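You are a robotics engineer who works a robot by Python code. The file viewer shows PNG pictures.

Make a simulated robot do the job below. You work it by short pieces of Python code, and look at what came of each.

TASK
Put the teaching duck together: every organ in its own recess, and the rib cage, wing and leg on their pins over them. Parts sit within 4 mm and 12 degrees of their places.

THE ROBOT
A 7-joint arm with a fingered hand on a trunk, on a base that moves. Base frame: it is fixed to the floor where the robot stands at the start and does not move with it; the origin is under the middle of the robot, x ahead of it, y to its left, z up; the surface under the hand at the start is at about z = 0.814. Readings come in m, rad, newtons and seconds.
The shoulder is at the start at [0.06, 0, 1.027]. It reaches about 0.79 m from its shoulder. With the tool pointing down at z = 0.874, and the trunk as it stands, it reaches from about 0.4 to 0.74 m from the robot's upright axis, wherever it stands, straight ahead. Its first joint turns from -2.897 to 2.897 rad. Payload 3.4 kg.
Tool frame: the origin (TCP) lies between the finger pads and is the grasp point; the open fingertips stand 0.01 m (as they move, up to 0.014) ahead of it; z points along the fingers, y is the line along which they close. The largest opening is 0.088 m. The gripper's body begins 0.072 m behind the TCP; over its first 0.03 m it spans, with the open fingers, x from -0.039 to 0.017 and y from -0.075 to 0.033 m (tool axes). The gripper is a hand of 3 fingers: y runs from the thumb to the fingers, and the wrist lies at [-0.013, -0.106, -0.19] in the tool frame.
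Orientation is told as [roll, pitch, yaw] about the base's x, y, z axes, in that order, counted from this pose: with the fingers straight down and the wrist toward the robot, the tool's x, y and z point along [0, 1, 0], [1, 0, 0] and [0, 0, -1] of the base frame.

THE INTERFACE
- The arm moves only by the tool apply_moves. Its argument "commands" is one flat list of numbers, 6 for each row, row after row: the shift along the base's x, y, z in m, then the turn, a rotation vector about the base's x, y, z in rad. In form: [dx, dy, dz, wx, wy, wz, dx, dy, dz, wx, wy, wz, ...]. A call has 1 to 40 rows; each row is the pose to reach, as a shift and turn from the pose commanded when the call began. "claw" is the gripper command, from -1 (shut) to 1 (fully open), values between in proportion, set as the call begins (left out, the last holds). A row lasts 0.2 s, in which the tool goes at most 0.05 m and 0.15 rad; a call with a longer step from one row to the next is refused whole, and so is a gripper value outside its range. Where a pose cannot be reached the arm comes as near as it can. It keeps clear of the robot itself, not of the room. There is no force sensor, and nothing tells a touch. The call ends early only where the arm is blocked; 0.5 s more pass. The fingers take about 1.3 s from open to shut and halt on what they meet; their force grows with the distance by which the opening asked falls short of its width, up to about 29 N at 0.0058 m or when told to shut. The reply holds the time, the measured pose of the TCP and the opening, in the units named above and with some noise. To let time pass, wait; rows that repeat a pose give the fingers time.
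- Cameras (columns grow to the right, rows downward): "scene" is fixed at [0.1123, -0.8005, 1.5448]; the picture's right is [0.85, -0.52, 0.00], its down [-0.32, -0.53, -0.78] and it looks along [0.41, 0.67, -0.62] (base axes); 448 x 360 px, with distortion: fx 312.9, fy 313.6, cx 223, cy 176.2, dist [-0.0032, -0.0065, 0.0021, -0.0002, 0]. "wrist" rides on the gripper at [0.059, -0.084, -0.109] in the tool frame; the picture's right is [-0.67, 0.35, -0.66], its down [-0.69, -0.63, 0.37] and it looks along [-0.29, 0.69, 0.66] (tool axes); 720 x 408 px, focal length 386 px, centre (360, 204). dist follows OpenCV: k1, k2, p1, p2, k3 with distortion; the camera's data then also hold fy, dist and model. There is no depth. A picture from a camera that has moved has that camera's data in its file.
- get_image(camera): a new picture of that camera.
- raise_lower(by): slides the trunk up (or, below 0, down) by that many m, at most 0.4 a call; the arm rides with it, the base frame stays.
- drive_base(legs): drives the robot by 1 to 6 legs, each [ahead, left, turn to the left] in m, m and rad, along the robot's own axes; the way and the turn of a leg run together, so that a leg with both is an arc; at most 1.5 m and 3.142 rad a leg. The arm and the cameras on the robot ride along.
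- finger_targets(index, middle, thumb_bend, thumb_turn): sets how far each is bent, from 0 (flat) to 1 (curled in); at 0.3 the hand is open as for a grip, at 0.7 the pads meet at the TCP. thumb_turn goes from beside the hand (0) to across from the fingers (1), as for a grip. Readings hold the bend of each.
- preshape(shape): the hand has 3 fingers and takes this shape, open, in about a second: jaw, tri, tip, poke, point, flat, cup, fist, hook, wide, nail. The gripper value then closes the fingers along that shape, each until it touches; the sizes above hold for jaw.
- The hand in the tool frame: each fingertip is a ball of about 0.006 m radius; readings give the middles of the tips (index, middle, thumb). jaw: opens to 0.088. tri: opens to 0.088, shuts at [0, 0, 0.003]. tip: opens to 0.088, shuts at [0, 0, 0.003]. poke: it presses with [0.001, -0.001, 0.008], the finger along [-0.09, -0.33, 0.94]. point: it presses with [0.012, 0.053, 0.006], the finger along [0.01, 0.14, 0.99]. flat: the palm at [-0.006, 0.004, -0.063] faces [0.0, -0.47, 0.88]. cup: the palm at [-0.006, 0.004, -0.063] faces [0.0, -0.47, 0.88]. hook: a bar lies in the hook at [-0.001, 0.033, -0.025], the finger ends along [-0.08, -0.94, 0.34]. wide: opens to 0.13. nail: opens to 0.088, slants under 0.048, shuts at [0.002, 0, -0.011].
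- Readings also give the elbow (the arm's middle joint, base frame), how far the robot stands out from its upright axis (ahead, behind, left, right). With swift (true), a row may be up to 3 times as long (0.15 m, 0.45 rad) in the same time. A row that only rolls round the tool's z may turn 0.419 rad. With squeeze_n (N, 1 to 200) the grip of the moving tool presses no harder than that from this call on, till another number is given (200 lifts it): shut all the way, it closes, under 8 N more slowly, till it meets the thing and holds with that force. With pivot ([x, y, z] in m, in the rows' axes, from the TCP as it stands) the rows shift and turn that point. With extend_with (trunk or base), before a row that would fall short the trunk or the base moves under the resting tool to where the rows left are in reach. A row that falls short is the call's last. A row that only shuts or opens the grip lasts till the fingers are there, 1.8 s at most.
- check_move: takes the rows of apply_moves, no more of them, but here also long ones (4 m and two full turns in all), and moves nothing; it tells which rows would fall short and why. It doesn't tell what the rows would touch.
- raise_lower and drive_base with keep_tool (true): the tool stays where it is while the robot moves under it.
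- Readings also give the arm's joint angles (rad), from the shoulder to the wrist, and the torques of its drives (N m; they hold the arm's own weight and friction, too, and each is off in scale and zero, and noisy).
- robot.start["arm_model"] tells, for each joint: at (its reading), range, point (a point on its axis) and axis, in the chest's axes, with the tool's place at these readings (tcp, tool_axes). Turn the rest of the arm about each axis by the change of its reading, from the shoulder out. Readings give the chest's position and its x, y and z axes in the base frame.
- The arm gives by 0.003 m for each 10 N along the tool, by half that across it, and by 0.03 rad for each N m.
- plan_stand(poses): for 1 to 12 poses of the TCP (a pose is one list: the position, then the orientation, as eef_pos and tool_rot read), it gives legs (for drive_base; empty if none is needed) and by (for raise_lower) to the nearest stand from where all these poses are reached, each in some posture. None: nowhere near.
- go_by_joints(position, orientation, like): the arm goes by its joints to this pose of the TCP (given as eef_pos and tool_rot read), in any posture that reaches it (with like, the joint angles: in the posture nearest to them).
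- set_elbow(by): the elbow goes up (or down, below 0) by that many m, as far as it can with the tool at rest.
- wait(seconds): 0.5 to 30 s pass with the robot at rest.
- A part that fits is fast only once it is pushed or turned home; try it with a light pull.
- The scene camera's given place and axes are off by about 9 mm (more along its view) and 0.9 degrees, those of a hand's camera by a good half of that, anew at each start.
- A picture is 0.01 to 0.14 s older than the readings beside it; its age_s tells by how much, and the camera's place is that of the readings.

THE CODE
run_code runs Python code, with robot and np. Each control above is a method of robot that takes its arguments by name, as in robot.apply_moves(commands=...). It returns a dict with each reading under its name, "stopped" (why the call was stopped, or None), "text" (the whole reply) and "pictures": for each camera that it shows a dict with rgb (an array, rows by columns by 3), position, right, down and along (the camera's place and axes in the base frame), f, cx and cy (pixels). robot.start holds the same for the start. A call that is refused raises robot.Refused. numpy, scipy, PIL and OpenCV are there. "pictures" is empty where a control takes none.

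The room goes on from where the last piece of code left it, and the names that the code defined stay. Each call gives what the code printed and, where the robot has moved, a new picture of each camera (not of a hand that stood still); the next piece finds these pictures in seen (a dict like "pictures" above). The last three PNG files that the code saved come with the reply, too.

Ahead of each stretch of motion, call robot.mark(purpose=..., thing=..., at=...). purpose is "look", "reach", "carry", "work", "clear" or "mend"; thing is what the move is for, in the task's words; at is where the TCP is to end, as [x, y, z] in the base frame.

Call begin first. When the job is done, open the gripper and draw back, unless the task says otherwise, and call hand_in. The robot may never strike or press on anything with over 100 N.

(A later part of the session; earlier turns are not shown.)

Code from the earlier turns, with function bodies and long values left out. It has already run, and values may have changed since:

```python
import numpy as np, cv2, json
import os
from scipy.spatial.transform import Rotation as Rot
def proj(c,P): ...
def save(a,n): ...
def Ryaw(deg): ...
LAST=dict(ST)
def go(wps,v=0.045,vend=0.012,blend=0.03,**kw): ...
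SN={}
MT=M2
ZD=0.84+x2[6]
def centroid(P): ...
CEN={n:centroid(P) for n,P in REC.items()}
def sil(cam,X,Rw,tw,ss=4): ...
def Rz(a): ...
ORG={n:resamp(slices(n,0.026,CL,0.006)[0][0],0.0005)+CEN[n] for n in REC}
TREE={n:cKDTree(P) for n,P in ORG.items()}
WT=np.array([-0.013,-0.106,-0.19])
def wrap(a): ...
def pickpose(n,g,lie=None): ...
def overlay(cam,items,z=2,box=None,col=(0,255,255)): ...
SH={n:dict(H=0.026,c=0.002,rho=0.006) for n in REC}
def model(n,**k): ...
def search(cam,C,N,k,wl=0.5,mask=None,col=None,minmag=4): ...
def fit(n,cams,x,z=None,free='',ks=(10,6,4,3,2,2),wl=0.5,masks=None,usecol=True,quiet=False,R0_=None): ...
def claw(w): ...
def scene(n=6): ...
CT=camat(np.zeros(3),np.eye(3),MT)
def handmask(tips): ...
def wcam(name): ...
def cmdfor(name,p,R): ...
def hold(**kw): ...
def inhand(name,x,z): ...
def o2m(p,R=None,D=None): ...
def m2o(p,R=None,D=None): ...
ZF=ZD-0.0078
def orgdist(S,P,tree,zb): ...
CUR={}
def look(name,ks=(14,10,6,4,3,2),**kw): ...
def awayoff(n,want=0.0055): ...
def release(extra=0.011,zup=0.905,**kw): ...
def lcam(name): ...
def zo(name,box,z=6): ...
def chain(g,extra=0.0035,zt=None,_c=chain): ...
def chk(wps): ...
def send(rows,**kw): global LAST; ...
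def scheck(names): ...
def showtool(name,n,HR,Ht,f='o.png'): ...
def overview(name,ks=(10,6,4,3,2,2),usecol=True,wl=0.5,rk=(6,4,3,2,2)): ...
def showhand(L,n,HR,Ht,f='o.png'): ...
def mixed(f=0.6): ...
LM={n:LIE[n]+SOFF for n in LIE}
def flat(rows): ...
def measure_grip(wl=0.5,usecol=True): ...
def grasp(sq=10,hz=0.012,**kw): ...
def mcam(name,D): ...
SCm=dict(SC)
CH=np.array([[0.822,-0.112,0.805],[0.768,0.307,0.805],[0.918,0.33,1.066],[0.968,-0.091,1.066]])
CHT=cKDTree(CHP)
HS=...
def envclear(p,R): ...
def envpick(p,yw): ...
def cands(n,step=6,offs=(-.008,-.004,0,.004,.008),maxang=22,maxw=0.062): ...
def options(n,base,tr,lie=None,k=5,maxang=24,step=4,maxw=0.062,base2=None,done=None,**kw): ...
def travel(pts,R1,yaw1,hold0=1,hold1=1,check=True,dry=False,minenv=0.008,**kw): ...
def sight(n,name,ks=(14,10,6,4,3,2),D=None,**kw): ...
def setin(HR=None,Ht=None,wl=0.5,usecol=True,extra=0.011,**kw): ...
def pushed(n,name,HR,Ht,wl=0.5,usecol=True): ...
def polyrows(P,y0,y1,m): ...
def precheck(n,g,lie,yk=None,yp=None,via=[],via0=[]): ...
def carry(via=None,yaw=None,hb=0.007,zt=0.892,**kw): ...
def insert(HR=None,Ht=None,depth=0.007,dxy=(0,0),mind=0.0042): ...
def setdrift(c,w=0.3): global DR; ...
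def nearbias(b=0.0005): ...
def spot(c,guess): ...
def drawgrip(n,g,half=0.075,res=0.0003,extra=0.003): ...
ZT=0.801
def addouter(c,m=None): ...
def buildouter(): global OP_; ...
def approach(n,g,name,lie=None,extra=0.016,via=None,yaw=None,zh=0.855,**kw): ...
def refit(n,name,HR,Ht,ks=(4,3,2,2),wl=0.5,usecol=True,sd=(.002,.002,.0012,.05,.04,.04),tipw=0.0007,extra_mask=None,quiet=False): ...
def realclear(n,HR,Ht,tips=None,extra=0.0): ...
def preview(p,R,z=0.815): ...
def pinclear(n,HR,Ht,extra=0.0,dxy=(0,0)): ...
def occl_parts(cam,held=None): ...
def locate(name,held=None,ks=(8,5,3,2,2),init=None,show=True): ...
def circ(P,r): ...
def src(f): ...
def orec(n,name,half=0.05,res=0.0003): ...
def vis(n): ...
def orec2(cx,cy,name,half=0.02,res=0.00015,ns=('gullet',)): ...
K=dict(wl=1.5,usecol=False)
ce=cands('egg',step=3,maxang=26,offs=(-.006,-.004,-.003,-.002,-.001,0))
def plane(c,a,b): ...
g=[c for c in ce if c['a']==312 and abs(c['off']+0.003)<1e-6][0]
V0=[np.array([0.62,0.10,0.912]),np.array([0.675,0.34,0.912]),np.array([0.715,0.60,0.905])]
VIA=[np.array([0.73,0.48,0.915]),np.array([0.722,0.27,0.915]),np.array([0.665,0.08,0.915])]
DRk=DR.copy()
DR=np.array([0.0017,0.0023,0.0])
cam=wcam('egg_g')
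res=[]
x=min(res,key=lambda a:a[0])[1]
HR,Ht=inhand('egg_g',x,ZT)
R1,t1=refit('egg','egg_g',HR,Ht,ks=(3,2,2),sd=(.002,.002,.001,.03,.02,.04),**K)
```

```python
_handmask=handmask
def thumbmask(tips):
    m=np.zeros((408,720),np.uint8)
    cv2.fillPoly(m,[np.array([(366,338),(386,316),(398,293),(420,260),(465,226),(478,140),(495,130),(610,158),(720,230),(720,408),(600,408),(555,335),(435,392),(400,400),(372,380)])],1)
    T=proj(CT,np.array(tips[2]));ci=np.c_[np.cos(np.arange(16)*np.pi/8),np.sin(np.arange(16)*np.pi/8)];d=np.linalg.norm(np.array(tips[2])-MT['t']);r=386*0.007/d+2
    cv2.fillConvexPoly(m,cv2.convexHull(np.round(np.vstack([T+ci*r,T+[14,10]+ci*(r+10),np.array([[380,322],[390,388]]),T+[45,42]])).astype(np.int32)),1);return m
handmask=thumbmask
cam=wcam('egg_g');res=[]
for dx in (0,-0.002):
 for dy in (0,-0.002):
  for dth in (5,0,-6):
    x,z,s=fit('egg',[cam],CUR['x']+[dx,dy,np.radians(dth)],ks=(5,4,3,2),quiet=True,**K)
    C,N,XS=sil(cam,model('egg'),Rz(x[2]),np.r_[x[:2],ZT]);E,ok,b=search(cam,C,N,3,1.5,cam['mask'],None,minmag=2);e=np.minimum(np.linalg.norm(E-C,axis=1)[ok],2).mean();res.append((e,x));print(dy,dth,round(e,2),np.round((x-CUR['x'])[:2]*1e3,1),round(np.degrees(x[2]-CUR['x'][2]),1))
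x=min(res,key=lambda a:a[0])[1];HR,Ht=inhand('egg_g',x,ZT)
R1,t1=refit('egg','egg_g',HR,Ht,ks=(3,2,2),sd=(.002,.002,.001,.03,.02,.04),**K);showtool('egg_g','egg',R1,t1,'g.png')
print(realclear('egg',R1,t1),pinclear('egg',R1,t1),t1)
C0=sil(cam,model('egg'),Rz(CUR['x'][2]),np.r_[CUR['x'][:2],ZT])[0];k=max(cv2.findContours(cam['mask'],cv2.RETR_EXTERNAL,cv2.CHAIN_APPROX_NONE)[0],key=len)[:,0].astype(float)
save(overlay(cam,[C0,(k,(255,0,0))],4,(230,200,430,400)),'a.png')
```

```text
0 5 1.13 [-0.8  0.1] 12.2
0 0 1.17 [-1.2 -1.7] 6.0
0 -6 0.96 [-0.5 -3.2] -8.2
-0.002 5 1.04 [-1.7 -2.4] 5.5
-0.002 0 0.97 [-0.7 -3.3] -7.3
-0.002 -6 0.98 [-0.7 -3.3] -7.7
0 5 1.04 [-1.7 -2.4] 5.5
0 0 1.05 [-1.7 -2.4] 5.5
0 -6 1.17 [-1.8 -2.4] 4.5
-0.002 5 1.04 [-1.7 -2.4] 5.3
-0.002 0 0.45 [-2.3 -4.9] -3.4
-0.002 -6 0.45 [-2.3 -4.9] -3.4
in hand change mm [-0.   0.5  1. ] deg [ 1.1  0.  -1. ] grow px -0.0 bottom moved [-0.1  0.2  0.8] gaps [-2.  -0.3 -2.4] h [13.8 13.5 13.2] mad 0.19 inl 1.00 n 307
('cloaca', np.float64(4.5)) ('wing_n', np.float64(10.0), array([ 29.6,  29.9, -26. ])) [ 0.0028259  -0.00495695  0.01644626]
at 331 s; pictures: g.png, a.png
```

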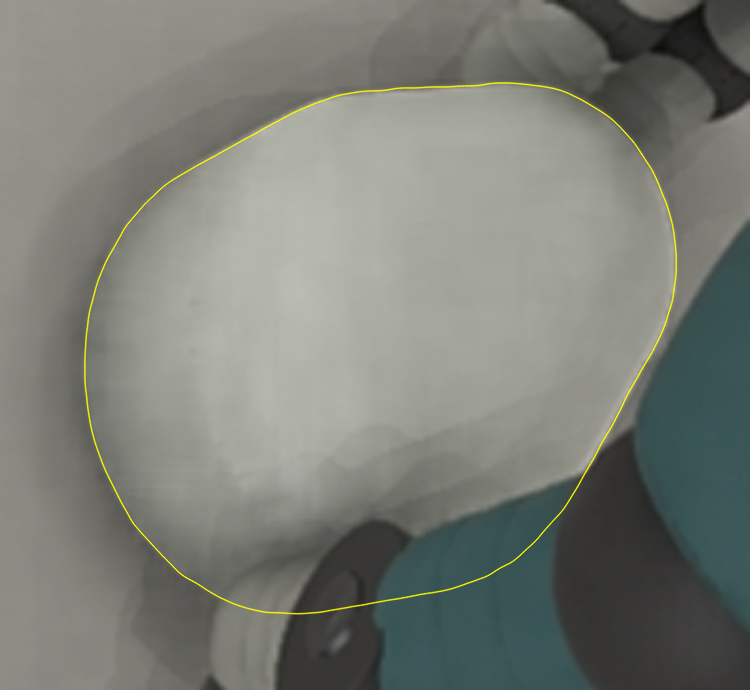

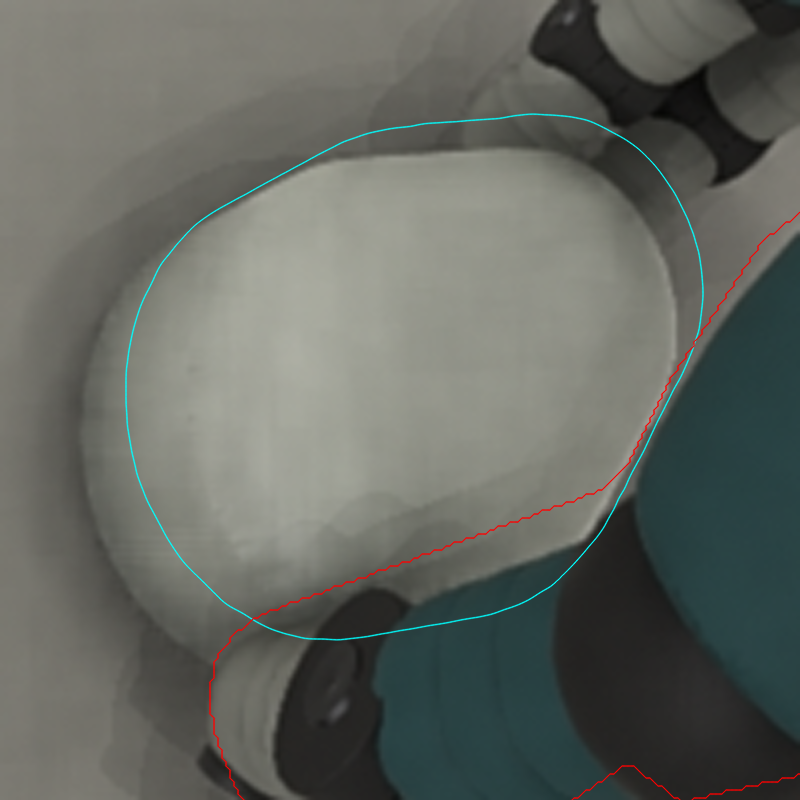

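```python
handmask=_handmask
TIGHT=[True]
def _tight(f):
    def w(*a,**k):
        global handmask
        if TIGHT[0]: handmask=thumbmask
        try: return f(*a,**k)
        finally: handmask=_handmask
    return w
_refit0,_pushed0=refit,pushed
refit=_tight(_refit0);pushed=_tight(_pushed0)
CUR.update(HR=R1,Ht=t1,xg=x);DR=DRk.copy()
for f in('a.png','g.png'):
    if os.path.exists(f):os.remove(f)
L=carry(via=VIA,yaw=-45,hb=0.008,**K)
```

```text
rows 26 env 47 yaw 77>-45
t 337.4 at [ 0.55   -0.1028  0.8569] err [-1.8 -1.7  1.7] [ 0.4 -0.2 -0.2] w 0.0468 q [ 1.2  0.5  0.   2.3 -0.8 -0.4  0.4] chest z 1.114
in hand change mm [-0.4  0.4  0. ] deg [-0.2 -0.4  2.3] grow px 0.0 bottom moved [-0.2  0.6  0.1] gaps [-2.8 -2.2 -3.1] h [12.5 14.  13. ] mad 0.19 inl 0.98 n 302
locate d mm [ 0.4 -0.2  1.4] deg [0.01 0.   0.  ] mad 0.11 inl 1.00 n 139+44 filled rims bias -0.13
drift [1.6 1.1] -0.28 dz 2.7
egg off mm [-0.96 -0.68] bottom over top mm 8.6 rot deg [ 0.4 -0.2 -0.2]
egg off mm [-0.74 -1.25] bottom over top mm 8.5 rot deg [ 0.  -0.1 -2.6]
at 337 s; pictures: scene, wrist, o.png
```

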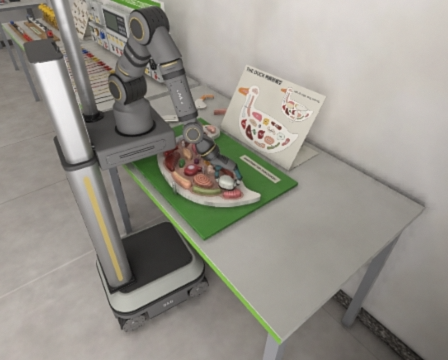

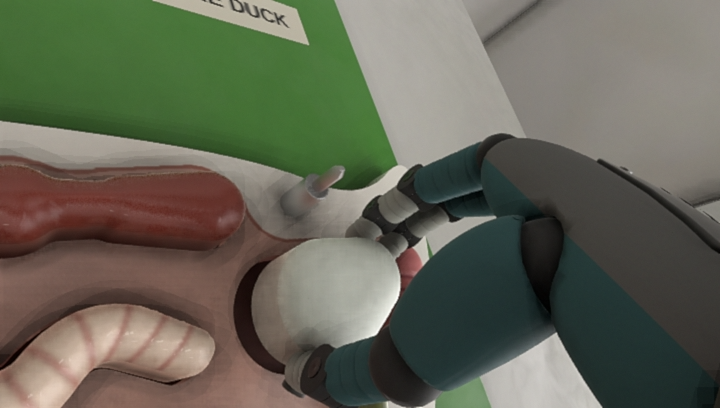

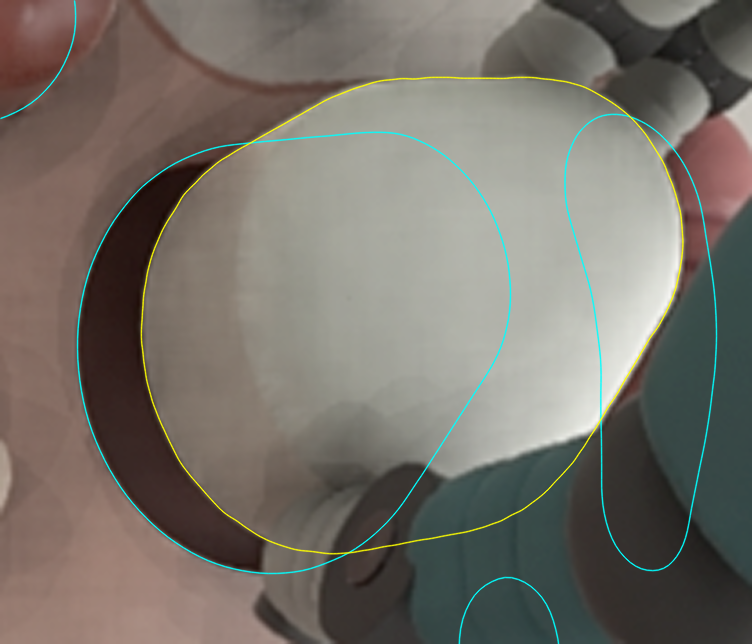

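```python
tips=np.array(LAST['fingertips']);print(tips, realclear('egg',*CUR['re']),pinclear('egg',*CUR['re']))
wopen=2*(max(-tips[2,1]+0.0045,tips[:2,1].max()+0.004)-0.0063);print(wopen,CUR['g']['w'])
L=setin(dxy=nearbias(0.0002),extra=wopen-max(LAST['width'],CUR['g']['w']-0.004),**K)
```

```text
[[ 0.005   0.0248  0.0044]
 [-0.0086  0.0273  0.0027]
 [ 0.0006 -0.0335  0.0031]] ('cloaca', np.float64(6.2)) ('wing_n', np.float64(8.0), array([ 28.2,  31.4, -25.9]))
0.0634 0.05413839306140468
t 338.5 at [ 0.5509 -0.0999  0.8408] err [-1.8 -0.3  0.1] [ 0.4 -0.2 -0.2] w 0.0468 q [ 1.2  0.6  0.   2.3 -0.8 -0.4  0.4] chest z 1.114
locate d mm [1.5 1.2 1.5] deg [-0.    0.01 -0.03] mad 0.09 inl 1.00 n 84+51 filled rims bias -0.03
egg off mm [0.28 1.05] bottom over top mm -6.6 rot deg [ 0.  -0.  -0.1]
outline shift px: median 0.0, 20/80% -0.2 0.4, n 151
t 339.9 at [ 0.551  -0.0997  0.841 ] err [-1.7 -0.1  0.3] [ 0.4 -0.2 -0.2] w 0.0644 q [ 1.2  0.6  0.   2.3 -0.8 -0.4  0.4] chest z 1.114
t 341.5 at [ 0.5512 -0.0999  0.9068] err [-1.5 -0.3  1.8] [ 0.4 -0.2 -0.2] w 0.064 q [ 1.4  0.3  0.2  2.3 -1.2 -0.3  0.8] chest z 1.114
locate d mm [0.8 1.5 1.2] deg [ 0.    0.01 -0.  ] mad 0.12 inl 0.98 n 107+56 filled rims bias -0.13
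seat egg mm [0.1 1.6 1.6] deg [-0.3 -0.   0.2] mad 0.12 n 230
at 342 s; pictures: scene, wrist, v.png
```

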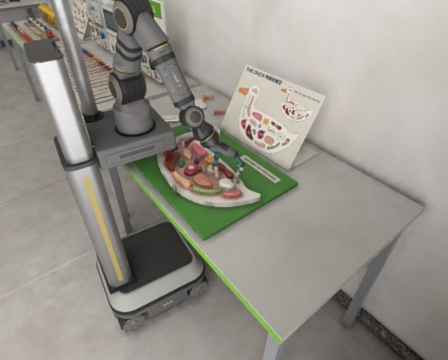

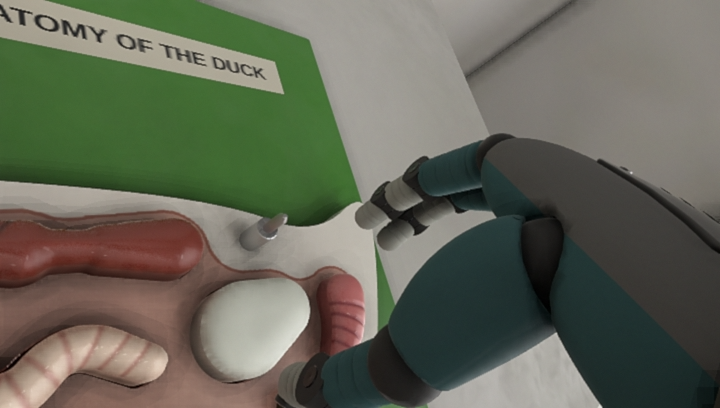

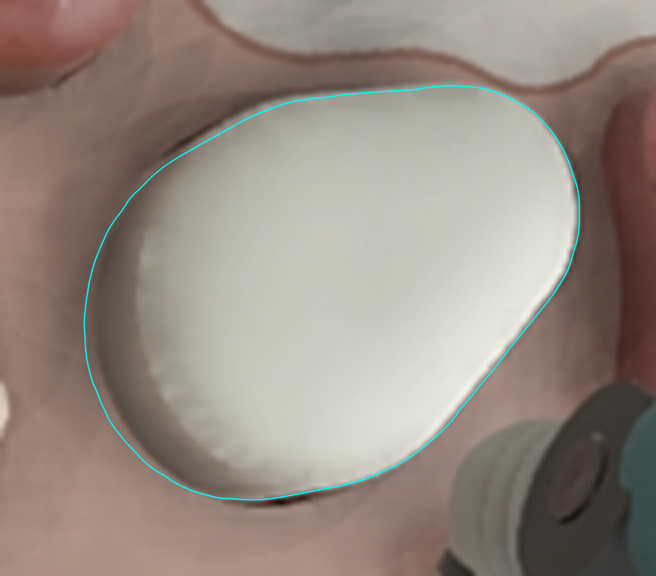

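```python
TIGHT[0]=False;setdrift(L)
print(CH)
def seg(a,b,n=30): return np.array(a)+np.linspace(0,1,n)[:,None]*(np.array(b)-np.array(a))
CHa=np.array(list(CH.values()) if isinstance(CH,dict) else CH)
def drawpts(c,P,o,col=(255,0,0),z=1):
    f=(P-c['position'])@c['along']>0.02
    for uv in proj(c,P[f]):
        if abs(uv).max()<5000: cv2.circle(o,tuple(int(a) for a in (uv+.5)*z-.5),1,col,-1)
edge=np.vstack([seg(CHa[i],CHa[(i+1)%4]) for i in range(4)])
ims=[]
for k in ['cloaca_v','cloaca_o','tongue_v','brain_v']:
    c=lcam(k);o=c['rgb'].copy();drawpts(c,edge,o);ims.append(o)
save(np.vstack([np.hstack(ims[:2]),np.hstack(ims[2:])]),'a.png')
sc=scene(6);o=cv2.resize(sc['rgb'],None,fx=4,fy=4,interpolation=cv2.INTER_CUBIC);drawpts(SCm,edge,o,z=4);save(o[200:760,500:1400],'b.png')
```

```text
drift [1.5 2.5] -0.35 dz 2.3
[[ 0.822 -0.112  0.805]
 [ 0.768  0.307  0.805]
 [ 0.918  0.33   1.066]
 [ 0.968 -0.091  1.066]]
at 342 s; pictures: a.png, b.png
```

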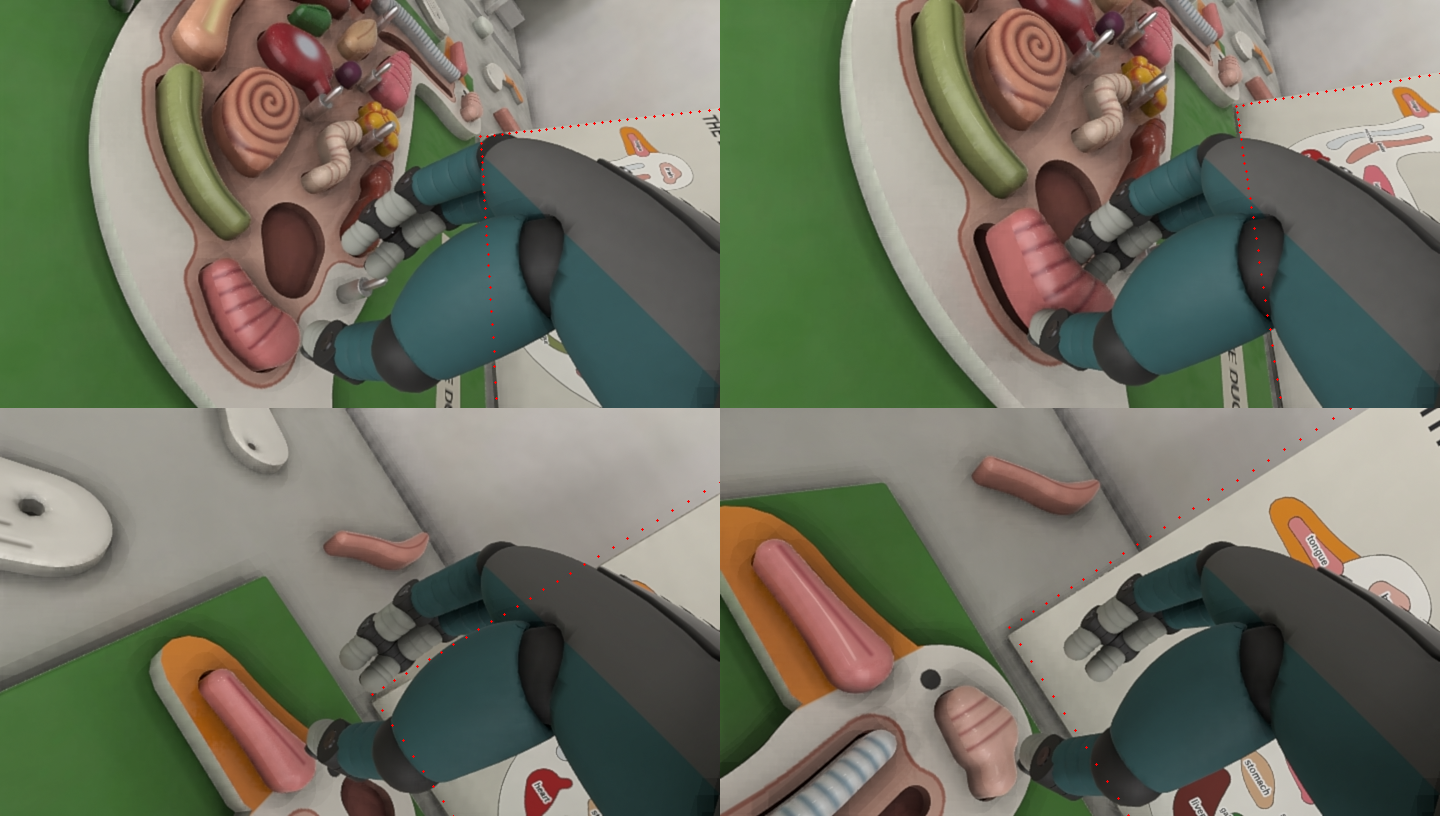

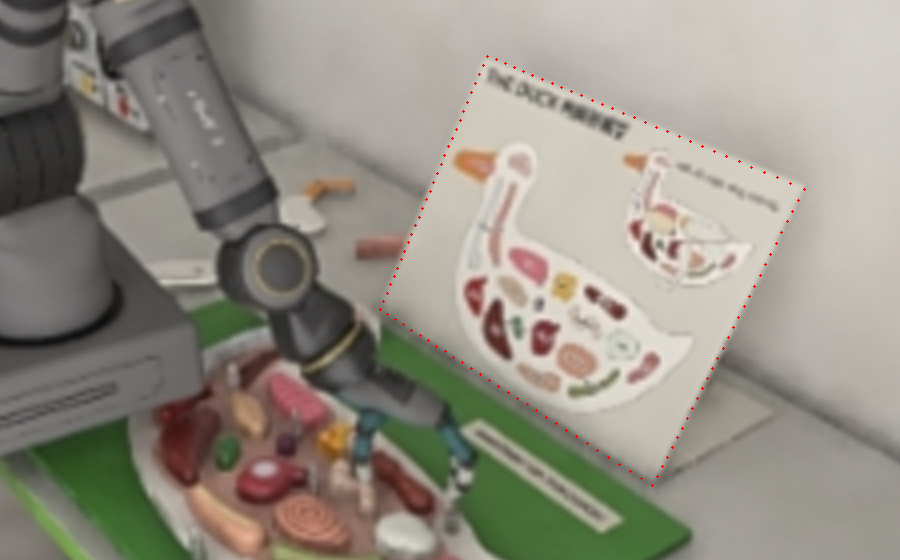

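```python
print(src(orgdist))
def toolchain(f0,f1,th):
    out=[]
    for xo,dx,f in ((0.005,0.003,f0),(-0.009,-0.003,f1)):
        s=(0.05-f)/0.028
        K_=np.array([[xo,f,0,.006],[xo+dx*.3,f-0.002+0.010*s,.011,.0075],[xo+dx,f-0.006+0.021*s,.030,.009],[xo+dx*1.5,0.03,.07,.011]])
        out+=[K_[i]+(K_[i+1]-K_[i])*a for i in range(3) for a in np.linspace(0,1,6)]
    s=(0.05+th)/0.028
    K_=np.array([[0,th,0,.006],[0,th-0.005*s,.011,.0085],[0,-0.033+(th+0.023)*0.3,.044,.011]]);out+=[K_[i]+(K_[i+1]-K_[i])*a for i in range(2) for a in np.linspace(0,1,8)]
    o=np.array(out);o[:,2]=0.003-o[:,2];return o
def Rlean(yaw,lean,pitch=0): return Ryaw(yaw)@Rot.from_euler('y',-lean,degrees=True).as_matrix()@Rot.from_euler('x',-pitch,degrees=True).as_matrix()
print(Rlean(80,25,0)@WT,Rlean(80,0,10)@WT,Ryaw(80)@WT)
cg_=cands('gullet',step=2,maxang=20,offs=(-.016,-.012,-.008,-.004,0,.004,.008))
rows=[]
for g in cg_:
    if not(270<=g['a']<=310):continue
    p,yw=pickpose('gullet',g,LM['gullet'])
    best=[]
    for lean in (0,15,20,25,30):
        for pitch in (0,6):
            R=Rlean(yw,lean,pitch);tcp=np.r_[p,ZT+0.0145]-R@[0,0,0.003];e=envclear(tcp,R)
            Rp=Rlean(g['a'],lean,pitch);tq=np.r_[g['c'],ZD-0.004+0.0145]-Rp@[0,0,0.003];S=toolchain(g['t'][0]-0.001,g['t'][1]-0.001,g['t'][2]+0.001);S[:,:3]=S[:,:3]@Rp.T+tq
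            best.append((lean,pitch,e,orgdist(S,ORG['windpipe'],TREE['windpipe'],ZF)))
    rows.append((g,yw,best))
for g,yw,b in sorted(rows,key=lambda r:(r[0]['off'],r[0]['a'])):
    if g['q']<13: print('a',wrap(g['a']),'o%.0f'%(g['off']*1e3),'pick %.0f'%wrap(yw),np.round(g['ang']),np.round(g['t']*1e3,1),' '.join('%d/%d:%.0f,%.1f'%(l,p_,e*1e3,c*1e3) for l,p_,e,c in b if l in(20,25,30)))
```

```text
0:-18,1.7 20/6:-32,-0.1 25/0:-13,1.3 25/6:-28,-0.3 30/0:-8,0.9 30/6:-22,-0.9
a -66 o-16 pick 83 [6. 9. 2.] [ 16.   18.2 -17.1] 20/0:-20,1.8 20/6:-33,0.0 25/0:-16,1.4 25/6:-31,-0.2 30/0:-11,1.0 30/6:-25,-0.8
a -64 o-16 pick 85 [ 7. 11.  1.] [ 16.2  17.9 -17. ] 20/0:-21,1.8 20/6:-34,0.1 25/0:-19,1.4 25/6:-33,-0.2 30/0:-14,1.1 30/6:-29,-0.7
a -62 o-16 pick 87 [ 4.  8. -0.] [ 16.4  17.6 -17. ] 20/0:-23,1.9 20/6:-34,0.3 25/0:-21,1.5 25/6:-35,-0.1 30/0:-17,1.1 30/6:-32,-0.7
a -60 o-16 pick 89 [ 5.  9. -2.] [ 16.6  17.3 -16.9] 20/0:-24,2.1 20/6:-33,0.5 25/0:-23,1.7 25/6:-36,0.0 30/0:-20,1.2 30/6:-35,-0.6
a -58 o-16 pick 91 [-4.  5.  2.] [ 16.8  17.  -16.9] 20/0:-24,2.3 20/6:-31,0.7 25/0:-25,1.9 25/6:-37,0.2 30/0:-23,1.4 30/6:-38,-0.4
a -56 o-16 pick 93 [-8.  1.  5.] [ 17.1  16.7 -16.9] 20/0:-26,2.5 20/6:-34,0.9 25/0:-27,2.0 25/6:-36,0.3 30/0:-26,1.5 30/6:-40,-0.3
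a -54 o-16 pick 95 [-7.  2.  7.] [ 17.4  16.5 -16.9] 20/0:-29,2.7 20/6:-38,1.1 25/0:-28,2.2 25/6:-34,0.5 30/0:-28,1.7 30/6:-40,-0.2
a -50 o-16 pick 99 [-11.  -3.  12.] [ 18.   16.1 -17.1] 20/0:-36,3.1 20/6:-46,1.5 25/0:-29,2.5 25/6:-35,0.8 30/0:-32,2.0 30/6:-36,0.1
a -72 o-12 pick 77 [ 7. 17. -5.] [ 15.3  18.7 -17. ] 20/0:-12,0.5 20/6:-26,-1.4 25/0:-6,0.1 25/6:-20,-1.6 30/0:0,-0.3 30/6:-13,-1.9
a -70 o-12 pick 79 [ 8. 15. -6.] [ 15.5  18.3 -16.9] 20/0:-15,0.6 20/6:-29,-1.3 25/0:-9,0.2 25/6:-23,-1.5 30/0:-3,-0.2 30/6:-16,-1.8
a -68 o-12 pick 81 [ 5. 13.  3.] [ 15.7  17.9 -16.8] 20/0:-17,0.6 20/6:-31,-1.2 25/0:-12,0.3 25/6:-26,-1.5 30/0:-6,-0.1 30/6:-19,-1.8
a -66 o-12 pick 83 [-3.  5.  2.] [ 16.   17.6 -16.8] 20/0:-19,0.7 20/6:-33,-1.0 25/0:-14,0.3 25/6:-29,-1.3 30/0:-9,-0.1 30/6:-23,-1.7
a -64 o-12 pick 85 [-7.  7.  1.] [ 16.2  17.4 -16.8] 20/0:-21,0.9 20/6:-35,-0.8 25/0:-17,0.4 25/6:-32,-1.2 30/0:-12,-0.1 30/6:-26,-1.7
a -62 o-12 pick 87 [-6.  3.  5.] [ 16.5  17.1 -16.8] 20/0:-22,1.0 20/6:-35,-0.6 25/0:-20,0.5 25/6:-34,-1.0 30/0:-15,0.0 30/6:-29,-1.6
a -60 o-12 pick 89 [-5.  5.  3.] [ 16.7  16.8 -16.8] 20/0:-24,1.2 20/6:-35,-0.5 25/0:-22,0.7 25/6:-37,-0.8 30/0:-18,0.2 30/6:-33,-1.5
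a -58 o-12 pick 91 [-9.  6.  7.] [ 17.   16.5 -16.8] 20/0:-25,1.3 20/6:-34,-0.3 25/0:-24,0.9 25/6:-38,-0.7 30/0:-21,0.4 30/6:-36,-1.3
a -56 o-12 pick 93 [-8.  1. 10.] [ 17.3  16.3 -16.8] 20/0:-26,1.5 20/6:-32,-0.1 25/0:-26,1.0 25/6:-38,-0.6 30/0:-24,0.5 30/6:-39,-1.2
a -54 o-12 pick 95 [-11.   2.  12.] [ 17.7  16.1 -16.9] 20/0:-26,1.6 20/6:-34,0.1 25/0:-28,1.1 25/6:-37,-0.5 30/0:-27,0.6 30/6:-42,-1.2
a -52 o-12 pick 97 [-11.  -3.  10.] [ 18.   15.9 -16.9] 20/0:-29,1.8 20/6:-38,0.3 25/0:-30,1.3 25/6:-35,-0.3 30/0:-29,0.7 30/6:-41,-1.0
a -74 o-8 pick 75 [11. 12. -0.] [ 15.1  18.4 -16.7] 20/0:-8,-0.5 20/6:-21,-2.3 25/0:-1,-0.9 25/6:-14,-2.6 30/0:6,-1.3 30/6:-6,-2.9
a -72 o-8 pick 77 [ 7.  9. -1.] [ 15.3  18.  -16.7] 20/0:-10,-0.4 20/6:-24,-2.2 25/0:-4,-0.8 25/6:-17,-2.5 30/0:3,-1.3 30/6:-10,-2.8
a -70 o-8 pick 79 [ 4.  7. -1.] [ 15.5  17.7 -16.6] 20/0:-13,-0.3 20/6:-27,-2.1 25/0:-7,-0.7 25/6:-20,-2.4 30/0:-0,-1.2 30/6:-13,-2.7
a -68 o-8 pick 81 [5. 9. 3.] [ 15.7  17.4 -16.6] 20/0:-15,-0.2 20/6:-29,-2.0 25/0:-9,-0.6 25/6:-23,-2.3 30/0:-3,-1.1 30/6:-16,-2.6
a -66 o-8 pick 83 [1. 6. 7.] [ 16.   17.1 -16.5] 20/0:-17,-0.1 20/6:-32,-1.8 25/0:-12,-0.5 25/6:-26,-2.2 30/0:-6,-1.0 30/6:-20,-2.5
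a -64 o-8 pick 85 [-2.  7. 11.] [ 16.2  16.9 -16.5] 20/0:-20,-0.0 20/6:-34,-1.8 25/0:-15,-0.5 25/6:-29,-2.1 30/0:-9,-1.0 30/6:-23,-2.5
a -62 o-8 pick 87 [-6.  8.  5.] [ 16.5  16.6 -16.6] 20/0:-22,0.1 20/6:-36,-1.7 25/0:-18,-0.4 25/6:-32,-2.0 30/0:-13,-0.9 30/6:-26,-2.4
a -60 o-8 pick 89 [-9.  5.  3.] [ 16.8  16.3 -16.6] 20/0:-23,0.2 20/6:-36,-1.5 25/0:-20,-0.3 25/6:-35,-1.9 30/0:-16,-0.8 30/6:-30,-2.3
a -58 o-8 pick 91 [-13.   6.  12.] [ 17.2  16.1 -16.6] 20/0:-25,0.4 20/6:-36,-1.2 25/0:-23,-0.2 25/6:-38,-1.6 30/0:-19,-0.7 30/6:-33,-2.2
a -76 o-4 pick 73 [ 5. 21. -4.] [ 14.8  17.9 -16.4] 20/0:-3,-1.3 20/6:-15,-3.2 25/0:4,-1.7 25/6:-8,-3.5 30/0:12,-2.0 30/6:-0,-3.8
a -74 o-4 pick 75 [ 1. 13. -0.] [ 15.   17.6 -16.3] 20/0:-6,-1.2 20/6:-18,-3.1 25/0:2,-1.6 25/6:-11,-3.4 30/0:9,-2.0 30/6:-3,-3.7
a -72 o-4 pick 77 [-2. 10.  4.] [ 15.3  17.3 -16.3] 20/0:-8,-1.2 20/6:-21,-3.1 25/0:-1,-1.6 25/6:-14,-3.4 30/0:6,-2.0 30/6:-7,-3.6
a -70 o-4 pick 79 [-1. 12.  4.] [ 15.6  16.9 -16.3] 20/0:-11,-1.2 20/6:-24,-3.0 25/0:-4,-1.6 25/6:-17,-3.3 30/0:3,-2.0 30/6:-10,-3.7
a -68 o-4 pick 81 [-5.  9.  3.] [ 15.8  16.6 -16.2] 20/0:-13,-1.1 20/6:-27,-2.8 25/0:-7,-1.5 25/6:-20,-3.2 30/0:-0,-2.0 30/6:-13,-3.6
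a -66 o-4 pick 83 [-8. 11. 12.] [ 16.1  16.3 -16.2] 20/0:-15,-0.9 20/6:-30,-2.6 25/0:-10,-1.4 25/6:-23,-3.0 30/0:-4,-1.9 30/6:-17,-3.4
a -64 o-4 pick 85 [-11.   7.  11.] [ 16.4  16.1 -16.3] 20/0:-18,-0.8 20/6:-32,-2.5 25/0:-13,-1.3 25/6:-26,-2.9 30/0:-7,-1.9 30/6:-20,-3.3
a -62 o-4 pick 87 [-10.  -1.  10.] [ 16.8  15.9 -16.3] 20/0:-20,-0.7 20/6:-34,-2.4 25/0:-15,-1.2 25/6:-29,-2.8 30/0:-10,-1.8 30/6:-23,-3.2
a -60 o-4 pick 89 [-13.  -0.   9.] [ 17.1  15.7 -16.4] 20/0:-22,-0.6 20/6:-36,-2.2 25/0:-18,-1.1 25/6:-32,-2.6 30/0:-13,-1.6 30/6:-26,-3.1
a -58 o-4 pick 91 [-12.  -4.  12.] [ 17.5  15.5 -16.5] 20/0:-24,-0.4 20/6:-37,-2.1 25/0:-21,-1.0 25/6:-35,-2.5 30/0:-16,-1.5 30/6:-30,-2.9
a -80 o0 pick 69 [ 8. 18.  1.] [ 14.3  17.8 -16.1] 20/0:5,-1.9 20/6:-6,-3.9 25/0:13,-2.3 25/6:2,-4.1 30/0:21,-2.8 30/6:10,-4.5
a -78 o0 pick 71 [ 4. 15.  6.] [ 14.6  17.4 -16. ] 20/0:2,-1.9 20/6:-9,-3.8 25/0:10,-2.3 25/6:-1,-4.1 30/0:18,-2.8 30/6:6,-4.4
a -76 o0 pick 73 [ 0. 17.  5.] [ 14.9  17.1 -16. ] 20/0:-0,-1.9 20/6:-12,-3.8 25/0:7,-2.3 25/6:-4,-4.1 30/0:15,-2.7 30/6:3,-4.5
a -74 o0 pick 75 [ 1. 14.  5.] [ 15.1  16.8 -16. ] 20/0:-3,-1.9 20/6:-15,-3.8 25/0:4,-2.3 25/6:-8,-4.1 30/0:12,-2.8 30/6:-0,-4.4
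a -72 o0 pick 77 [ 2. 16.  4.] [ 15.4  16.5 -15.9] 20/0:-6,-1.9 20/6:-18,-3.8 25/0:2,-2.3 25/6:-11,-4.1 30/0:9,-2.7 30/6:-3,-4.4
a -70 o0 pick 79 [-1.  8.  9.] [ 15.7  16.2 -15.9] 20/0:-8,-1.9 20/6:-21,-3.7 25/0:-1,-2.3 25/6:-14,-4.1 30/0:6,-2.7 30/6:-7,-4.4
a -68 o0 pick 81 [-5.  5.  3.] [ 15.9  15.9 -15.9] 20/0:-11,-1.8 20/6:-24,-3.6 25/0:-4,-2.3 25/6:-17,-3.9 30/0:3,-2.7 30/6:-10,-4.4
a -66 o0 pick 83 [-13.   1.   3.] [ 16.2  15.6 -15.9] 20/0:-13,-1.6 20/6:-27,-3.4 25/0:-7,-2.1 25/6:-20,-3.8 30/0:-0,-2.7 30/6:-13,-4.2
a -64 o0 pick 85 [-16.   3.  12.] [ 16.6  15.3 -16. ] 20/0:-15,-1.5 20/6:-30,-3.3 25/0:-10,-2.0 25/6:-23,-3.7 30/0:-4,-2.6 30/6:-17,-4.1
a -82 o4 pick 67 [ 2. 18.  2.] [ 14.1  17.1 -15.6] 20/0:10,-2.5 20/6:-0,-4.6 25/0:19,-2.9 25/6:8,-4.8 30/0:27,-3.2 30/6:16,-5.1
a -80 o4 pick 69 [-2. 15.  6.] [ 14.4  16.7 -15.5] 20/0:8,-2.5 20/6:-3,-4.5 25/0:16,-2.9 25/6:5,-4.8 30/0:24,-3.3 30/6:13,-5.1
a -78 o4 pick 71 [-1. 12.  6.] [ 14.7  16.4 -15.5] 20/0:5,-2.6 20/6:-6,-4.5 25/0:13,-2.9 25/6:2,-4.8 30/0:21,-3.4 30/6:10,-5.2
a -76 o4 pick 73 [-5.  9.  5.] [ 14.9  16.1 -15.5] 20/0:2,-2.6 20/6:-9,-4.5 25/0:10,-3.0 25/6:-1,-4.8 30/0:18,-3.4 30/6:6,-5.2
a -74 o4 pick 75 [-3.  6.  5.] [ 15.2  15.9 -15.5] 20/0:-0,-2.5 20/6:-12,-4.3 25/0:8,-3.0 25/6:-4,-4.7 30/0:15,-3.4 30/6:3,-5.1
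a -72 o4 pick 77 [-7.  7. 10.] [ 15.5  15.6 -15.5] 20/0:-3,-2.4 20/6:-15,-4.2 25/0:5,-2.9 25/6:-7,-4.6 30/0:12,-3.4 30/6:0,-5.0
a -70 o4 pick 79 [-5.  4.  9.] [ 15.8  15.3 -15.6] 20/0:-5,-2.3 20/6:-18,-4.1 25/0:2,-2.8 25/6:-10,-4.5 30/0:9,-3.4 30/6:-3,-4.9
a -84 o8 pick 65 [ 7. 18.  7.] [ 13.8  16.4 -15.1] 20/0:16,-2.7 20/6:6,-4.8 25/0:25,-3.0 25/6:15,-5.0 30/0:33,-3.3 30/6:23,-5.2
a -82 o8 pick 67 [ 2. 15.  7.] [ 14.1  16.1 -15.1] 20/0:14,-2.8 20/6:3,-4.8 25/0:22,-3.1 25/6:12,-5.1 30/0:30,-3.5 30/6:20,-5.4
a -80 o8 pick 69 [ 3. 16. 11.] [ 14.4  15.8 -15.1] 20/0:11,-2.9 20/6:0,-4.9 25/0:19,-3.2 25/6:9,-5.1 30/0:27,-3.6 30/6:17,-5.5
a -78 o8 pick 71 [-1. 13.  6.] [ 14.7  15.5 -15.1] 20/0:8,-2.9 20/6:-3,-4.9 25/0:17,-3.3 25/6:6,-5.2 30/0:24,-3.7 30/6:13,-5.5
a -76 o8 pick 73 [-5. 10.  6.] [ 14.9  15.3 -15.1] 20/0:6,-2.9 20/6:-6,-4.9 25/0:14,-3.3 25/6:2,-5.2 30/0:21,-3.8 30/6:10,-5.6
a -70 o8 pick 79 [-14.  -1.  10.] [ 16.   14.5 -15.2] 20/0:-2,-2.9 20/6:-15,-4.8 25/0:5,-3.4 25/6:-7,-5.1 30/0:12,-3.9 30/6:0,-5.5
at 342 s; pictures: none, as the robot has not moved
```

```python
for g in sorted(cg_,key=lambda g:(g['off'],g['a'])):
    if g['a'] not in (284,288,292) or g['off'] not in(-.008,-.004,0):continue
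    p,yw=pickpose('gullet',g,LM['gullet']);s=''
    for lean,pitch in [(0,-15),(0,-20),(10,-15),(15,-10),(15,-14),(20,-8),(20,-12),(25,-8)]:
        R=Rlean(yw,lean,pitch);tcp=np.r_[p,ZT+0.0145]-R@[0,0,0.003];e=envclear(tcp,R)
        Rp=Rlean(g['a'],lean,pitch);tq=np.r_[g['c'],ZD-0.004+0.0145]-Rp@[0,0,0.003];S=toolchain(g['t'][0]-0.001,g['t'][1]-0.001,g['t'][2]+0.001);S[:,:3]=S[:,:3]@Rp.T+tq
        s+=' %d/%d:%.0f,%.1f'%(lean,pitch,e*1e3,orgdist(S,ORG['windpipe'],TREE['windpipe'],ZF)*1e3)
    print('a',wrap(g['a']),'o%.0f'%(g['off']*1e3),'pick %.0f'%wrap(yw),np.round(g['ang']),np.round(g['t']*1e3,1),s)
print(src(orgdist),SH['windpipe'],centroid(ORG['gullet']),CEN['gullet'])
g=[c for c in cg_ if c['a']==288 and c['off']==-.004][0];save(drawgrip('gullet',g,0.085,0.0003,0.0),'a.png')
for lean,pitch in [(15,-14),(20,-12)]:
    p,yw=pickpose('gullet',g,LM['gullet']);R=Rlean(yw,lean,pitch);tcp=np.r_[p,ZT+0.0145];S=tcp+HS[:,:3]@R.T
    print(np.round(np.c_[S,CHT.query(S)[0]-HS[:,3],(np.array([1.059,-0.168])-S[:,:2])@[0.993,0.115]-HS[:,3]],3))
```

```text
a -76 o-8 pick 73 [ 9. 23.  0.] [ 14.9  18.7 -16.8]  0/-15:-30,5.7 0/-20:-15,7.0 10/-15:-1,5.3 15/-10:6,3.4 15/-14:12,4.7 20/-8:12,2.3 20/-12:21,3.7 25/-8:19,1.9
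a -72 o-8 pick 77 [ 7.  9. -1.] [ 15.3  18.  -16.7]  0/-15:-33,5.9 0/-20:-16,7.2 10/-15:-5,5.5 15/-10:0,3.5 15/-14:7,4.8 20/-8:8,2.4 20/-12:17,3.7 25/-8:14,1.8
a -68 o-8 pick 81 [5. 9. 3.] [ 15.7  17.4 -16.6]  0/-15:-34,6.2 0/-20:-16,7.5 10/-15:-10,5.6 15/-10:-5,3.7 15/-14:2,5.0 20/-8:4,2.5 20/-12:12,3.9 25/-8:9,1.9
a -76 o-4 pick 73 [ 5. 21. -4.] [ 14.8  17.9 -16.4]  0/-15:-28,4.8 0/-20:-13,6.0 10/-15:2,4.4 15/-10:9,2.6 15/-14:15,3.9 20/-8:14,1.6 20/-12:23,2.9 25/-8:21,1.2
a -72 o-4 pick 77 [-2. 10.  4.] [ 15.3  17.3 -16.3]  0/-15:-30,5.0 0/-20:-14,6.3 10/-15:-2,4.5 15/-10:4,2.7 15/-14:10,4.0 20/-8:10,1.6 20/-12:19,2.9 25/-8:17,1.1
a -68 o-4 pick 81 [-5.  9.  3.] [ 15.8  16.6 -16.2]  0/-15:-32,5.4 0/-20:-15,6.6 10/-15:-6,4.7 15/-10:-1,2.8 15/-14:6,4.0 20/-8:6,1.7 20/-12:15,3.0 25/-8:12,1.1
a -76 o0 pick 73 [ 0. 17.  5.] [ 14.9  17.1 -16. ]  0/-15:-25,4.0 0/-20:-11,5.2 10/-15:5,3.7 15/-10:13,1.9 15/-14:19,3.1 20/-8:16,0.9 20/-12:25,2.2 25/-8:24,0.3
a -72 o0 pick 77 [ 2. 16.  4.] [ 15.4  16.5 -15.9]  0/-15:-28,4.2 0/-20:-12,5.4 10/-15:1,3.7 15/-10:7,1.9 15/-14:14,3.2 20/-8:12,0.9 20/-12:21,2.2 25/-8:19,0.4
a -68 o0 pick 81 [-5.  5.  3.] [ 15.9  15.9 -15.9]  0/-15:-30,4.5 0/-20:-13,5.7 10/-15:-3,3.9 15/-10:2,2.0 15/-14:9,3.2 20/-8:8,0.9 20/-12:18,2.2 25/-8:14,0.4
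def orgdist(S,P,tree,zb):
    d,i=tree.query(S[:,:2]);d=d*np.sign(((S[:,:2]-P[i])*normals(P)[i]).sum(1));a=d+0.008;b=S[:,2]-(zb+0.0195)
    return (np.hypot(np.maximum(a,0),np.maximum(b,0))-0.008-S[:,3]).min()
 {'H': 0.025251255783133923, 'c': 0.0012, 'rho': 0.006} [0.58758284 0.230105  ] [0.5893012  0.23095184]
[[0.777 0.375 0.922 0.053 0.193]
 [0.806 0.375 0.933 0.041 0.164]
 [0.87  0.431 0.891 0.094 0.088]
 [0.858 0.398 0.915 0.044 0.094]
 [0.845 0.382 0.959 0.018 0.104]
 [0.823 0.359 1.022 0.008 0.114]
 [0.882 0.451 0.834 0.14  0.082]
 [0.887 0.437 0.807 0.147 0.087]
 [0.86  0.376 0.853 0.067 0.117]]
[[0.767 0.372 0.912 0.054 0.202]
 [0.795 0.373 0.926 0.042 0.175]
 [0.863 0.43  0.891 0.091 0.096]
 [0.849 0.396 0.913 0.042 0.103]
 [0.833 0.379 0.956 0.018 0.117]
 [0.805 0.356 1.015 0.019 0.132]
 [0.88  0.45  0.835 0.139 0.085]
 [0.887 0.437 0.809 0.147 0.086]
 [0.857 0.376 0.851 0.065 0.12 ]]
at 342 s; pictures: a.png
```

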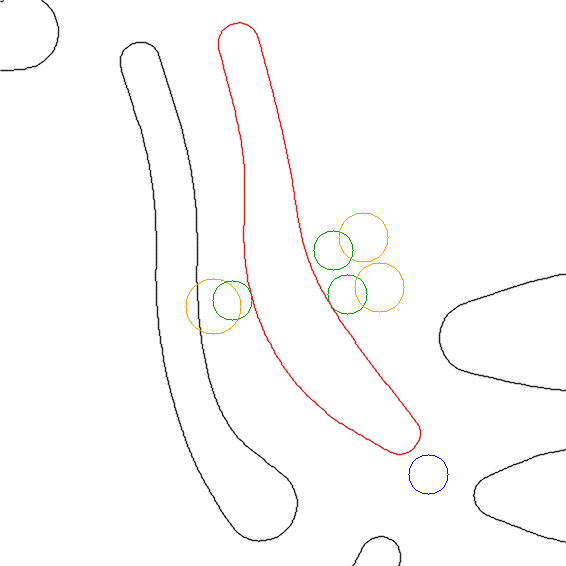

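```python
n='gullet';g=[c for c in cg_ if c['a']==286 and c['off']==-.004][0];LEAN=(25,-8)
DRk=DR.copy();DR=np.array([0.0015,0.0025,-0.002])
def leanpose(n,g,x,hz):
    p,yw=pickpose(n,g,x);R=Rlean(yw,*LEAN);return np.r_[p,ZT+hz]-R@[0,0,0.003],R,wrap(yw)
x=np.r_[m2o(np.r_[LM[n][:2],0])[:2],LM[n][2]-DR[2]];p,R,yw=leanpose(n,g,x,0.0148);ph=p+[-0.008,0.002,0.04];print(p,yw)
V0=[np.array([0.665,0.08,0.912]),np.array([0.715,0.27,0.915]),np.array([0.755,0.42,0.91]),np.array([0.82,0.435,0.895]),ph+[-0.008,0.004,0.012],ph]
rows=travel(V0,R,yw,hold0=0,hold1=3,dry=True)
print([round(envclear(*o2m(a,b))*1e3) for a,b in rows],[round(envclear(*o2m(p+[0,0,h],R))*1e3) for h in(0,0.02,0.04,0.06)])
Rq=Rlean(g['a'],*LEAN);q=np.r_[g['c'],0.845]
way=[(a,b) for a,b in rows[::2]]+[(p,R),(p+[-0.01,0.003,0.05],R),(np.array([0.80,0.43,0.905]),R)]+[(np.array([0.80,0.43,0.905])+(np.array([0.62,0.27,0.915])-[0.80,0.43,0.905])*f+np.array([0,0.03,0])*np.sin(np.pi*f),Rlean(yw+(wrap(g['a'])-yw)*f,*LEAN)) for f in np.linspace(0.1,1,10)]+[(q+[0,0,0.06],Rq),(q,Rq)]
print(chk(way)[:400],[round(envclear(*o2m(a,b))*1e3) for a,b in way[-14:]])
```

```text
[0.87330285 0.4037003  0.81849246] 74.91317483080627
rows 21 env 34 yaw -42>71
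[240, 226, 206, 183, 159, 135, 117, 103, 91, 79, 68, 57, 59, 81, 100, 94, 76, 57, 47, 39, 34] [19, 23, 28, 34]
every row is in reach
fingertips at the last pose, as now bent (base frame): [[0.592, 0.2, 0.836], [0.58, 0.196, 0.843], [0.572, 0.272, 0.849]] [40, 84, 99, 114, 102, 89, 81, 79, 85, 105, 131, 131, 152, 123]
at 342 s; pictures: scene, wrist
```

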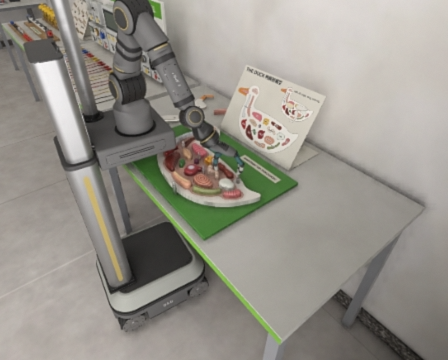

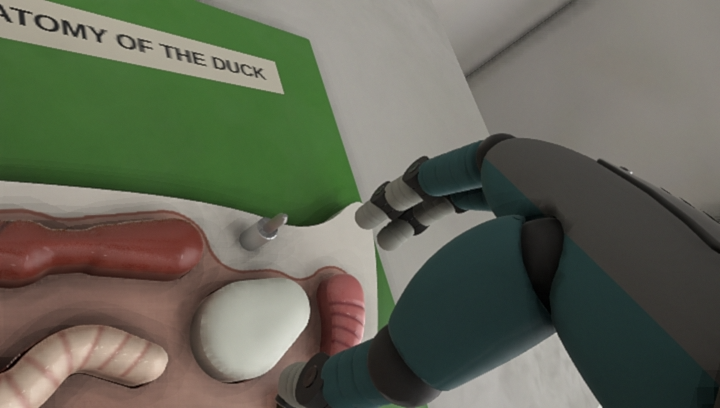

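```python
K=dict(wl=0.8)
CUR.clear();CUR.update(n=n,g=g,x=x,label='gullet');robot.mark(purpose='reach',thing='gullet',at=[float(a) for a in p])
travel(V0,R,yw,hold0=0,hold1=3,claw=claw(g['w']+0.022))
cam=look('gullet_h',**K)
sc=scene(4);o=cv2.resize(sc['rgb'],None,fx=4,fy=4,interpolation=cv2.INTER_CUBIC)
tp,tR=o2m(*SN['gullet_h']['tp'])
for s_ in HS[:6]:
    P=tp+tR@s_[:3];uv=proj(SCm,P);cv2.circle(o,tuple(int(a) for a in (uv+.5)*4),int(4*313*s_[3]/((P-SCm['position'])@SCm['along'])),(0,255,255),1)
save(o[50:650,400:1300],'b.png')
```

```text
rows 21 env 34 yaw -42>71
t 346.3 at [0.8647 0.4046 0.8592] err [-0.6 -1.1  0.7] [-0.1  0.6 -0.4] w 0.0426 q [ 0.2  0.9  0.6  1.7 -0.7  0.1 -0.6] chest z 1.1148
gullet xy [0.8713 0.4095] th 148.7 z 0.8010 {'H': 28.6, 'c': 1.2, 'rho': 11.0} mad 0.14 inl 0.99 n 601
  moved from expected [0.3 0.4] -0.2
at 346 s; pictures: scene, wrist, o.png, b.png
```

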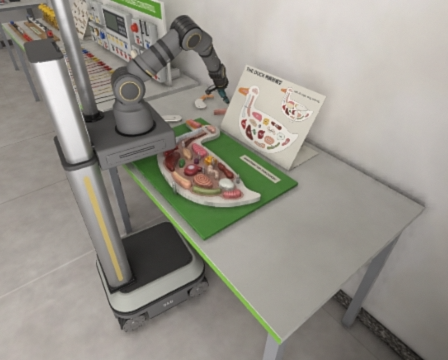

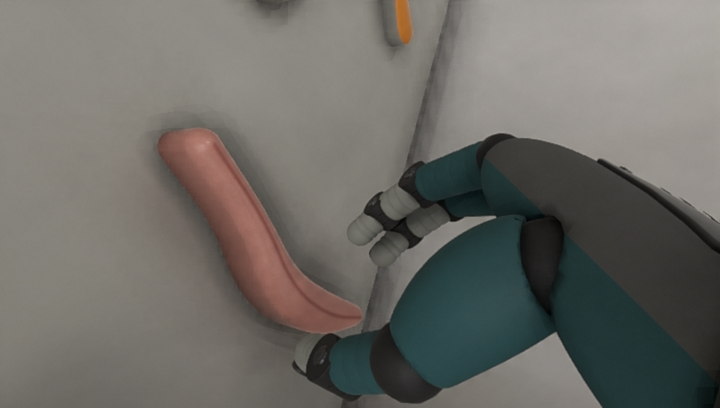

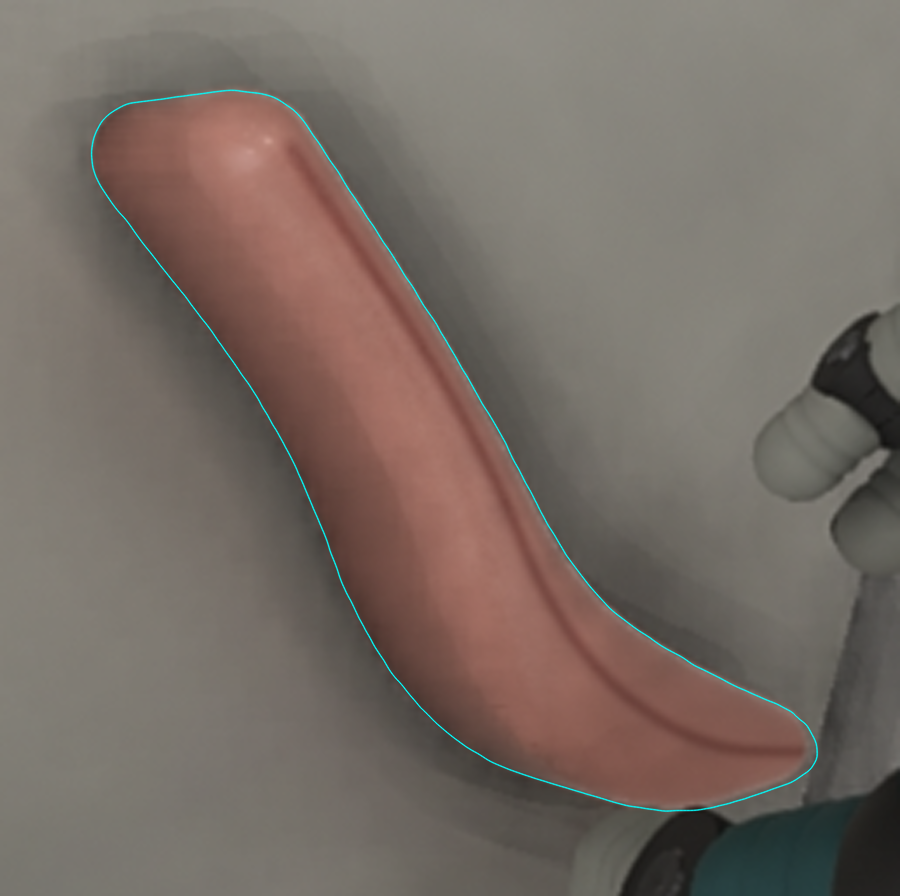

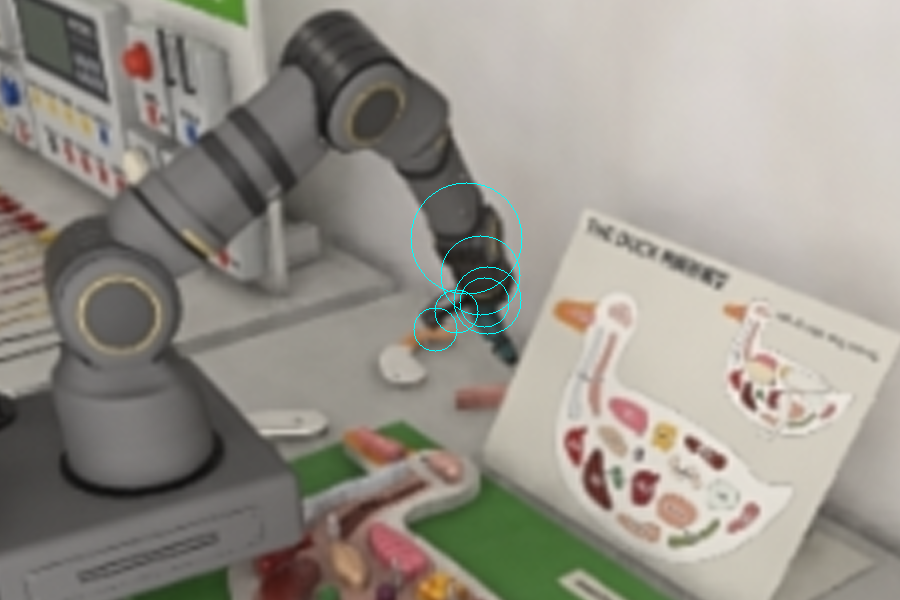

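```python
os.remove('b.png')
p,R,yw=leanpose(n,g,CUR['x'],0.0138);pg,Rg=cmdfor(CUR['hov'],p,R)
print(envclear(*o2m(pg,Rg)))
go([(pg+[-0.002,0,0.024],Rg),(pg,Rg)],v=0.025,blend=0.01)
r=hold(claw=-1,squeeze_n=12);measure_grip(**K)
print(np.round(np.degrees(Rot.from_matrix(SN['gullet_g']['tp'][1]@CUR['HR']).as_rotvec()),1),LAST['fingertips'])
```

```text
0.018308379380937406
t 348.1 at [0.8733 0.4042 0.8176] err [-1.1  0.2  1. ] [ 0.3  0.4 -0.1] w 0.0426 q [ 0.1  1.   0.5  1.6 -0.8  0.  -0.6] chest z 1.1148
t 350.0 at [0.8731 0.4041 0.8181] err [-1.3  0.1  1.5] [ 0.3  0.4 -0.1] w 0.0167 q [ 0.1  1.   0.5  1.6 -0.8  0.  -0.6] chest z 1.1148
gullet xy [0.8716 0.4076] th 148.3 z 0.8010 {'H': 25.0, 'c': 1.2, 'rho': 6.0} mad 0.25 inl 0.98 n 500
  pushed [ 0.2 -1.9] -0.4 Ht [ 9.1  4.7 13.7]
in hand change mm [-0.1  0.3  0.1] deg [ 1.3 -0.  -0.6] grow px 0.1 bottom moved [-0.  -0.   0.2] gaps [-1.3 -1.6 -1.8] h [10.4 16.6 16.7] mad 0.12 inl 0.96 n 501
grip ok False tilt 25.4
[1.000e-01 1.900e+00 1.482e+02] [[0.0048, 0.0122, 0.0036], [-0.0088, 0.0138, 0.0028], [-0.0009, -0.0163, 0.0023]]
at 350 s; pictures: scene, wrist, g.png
```

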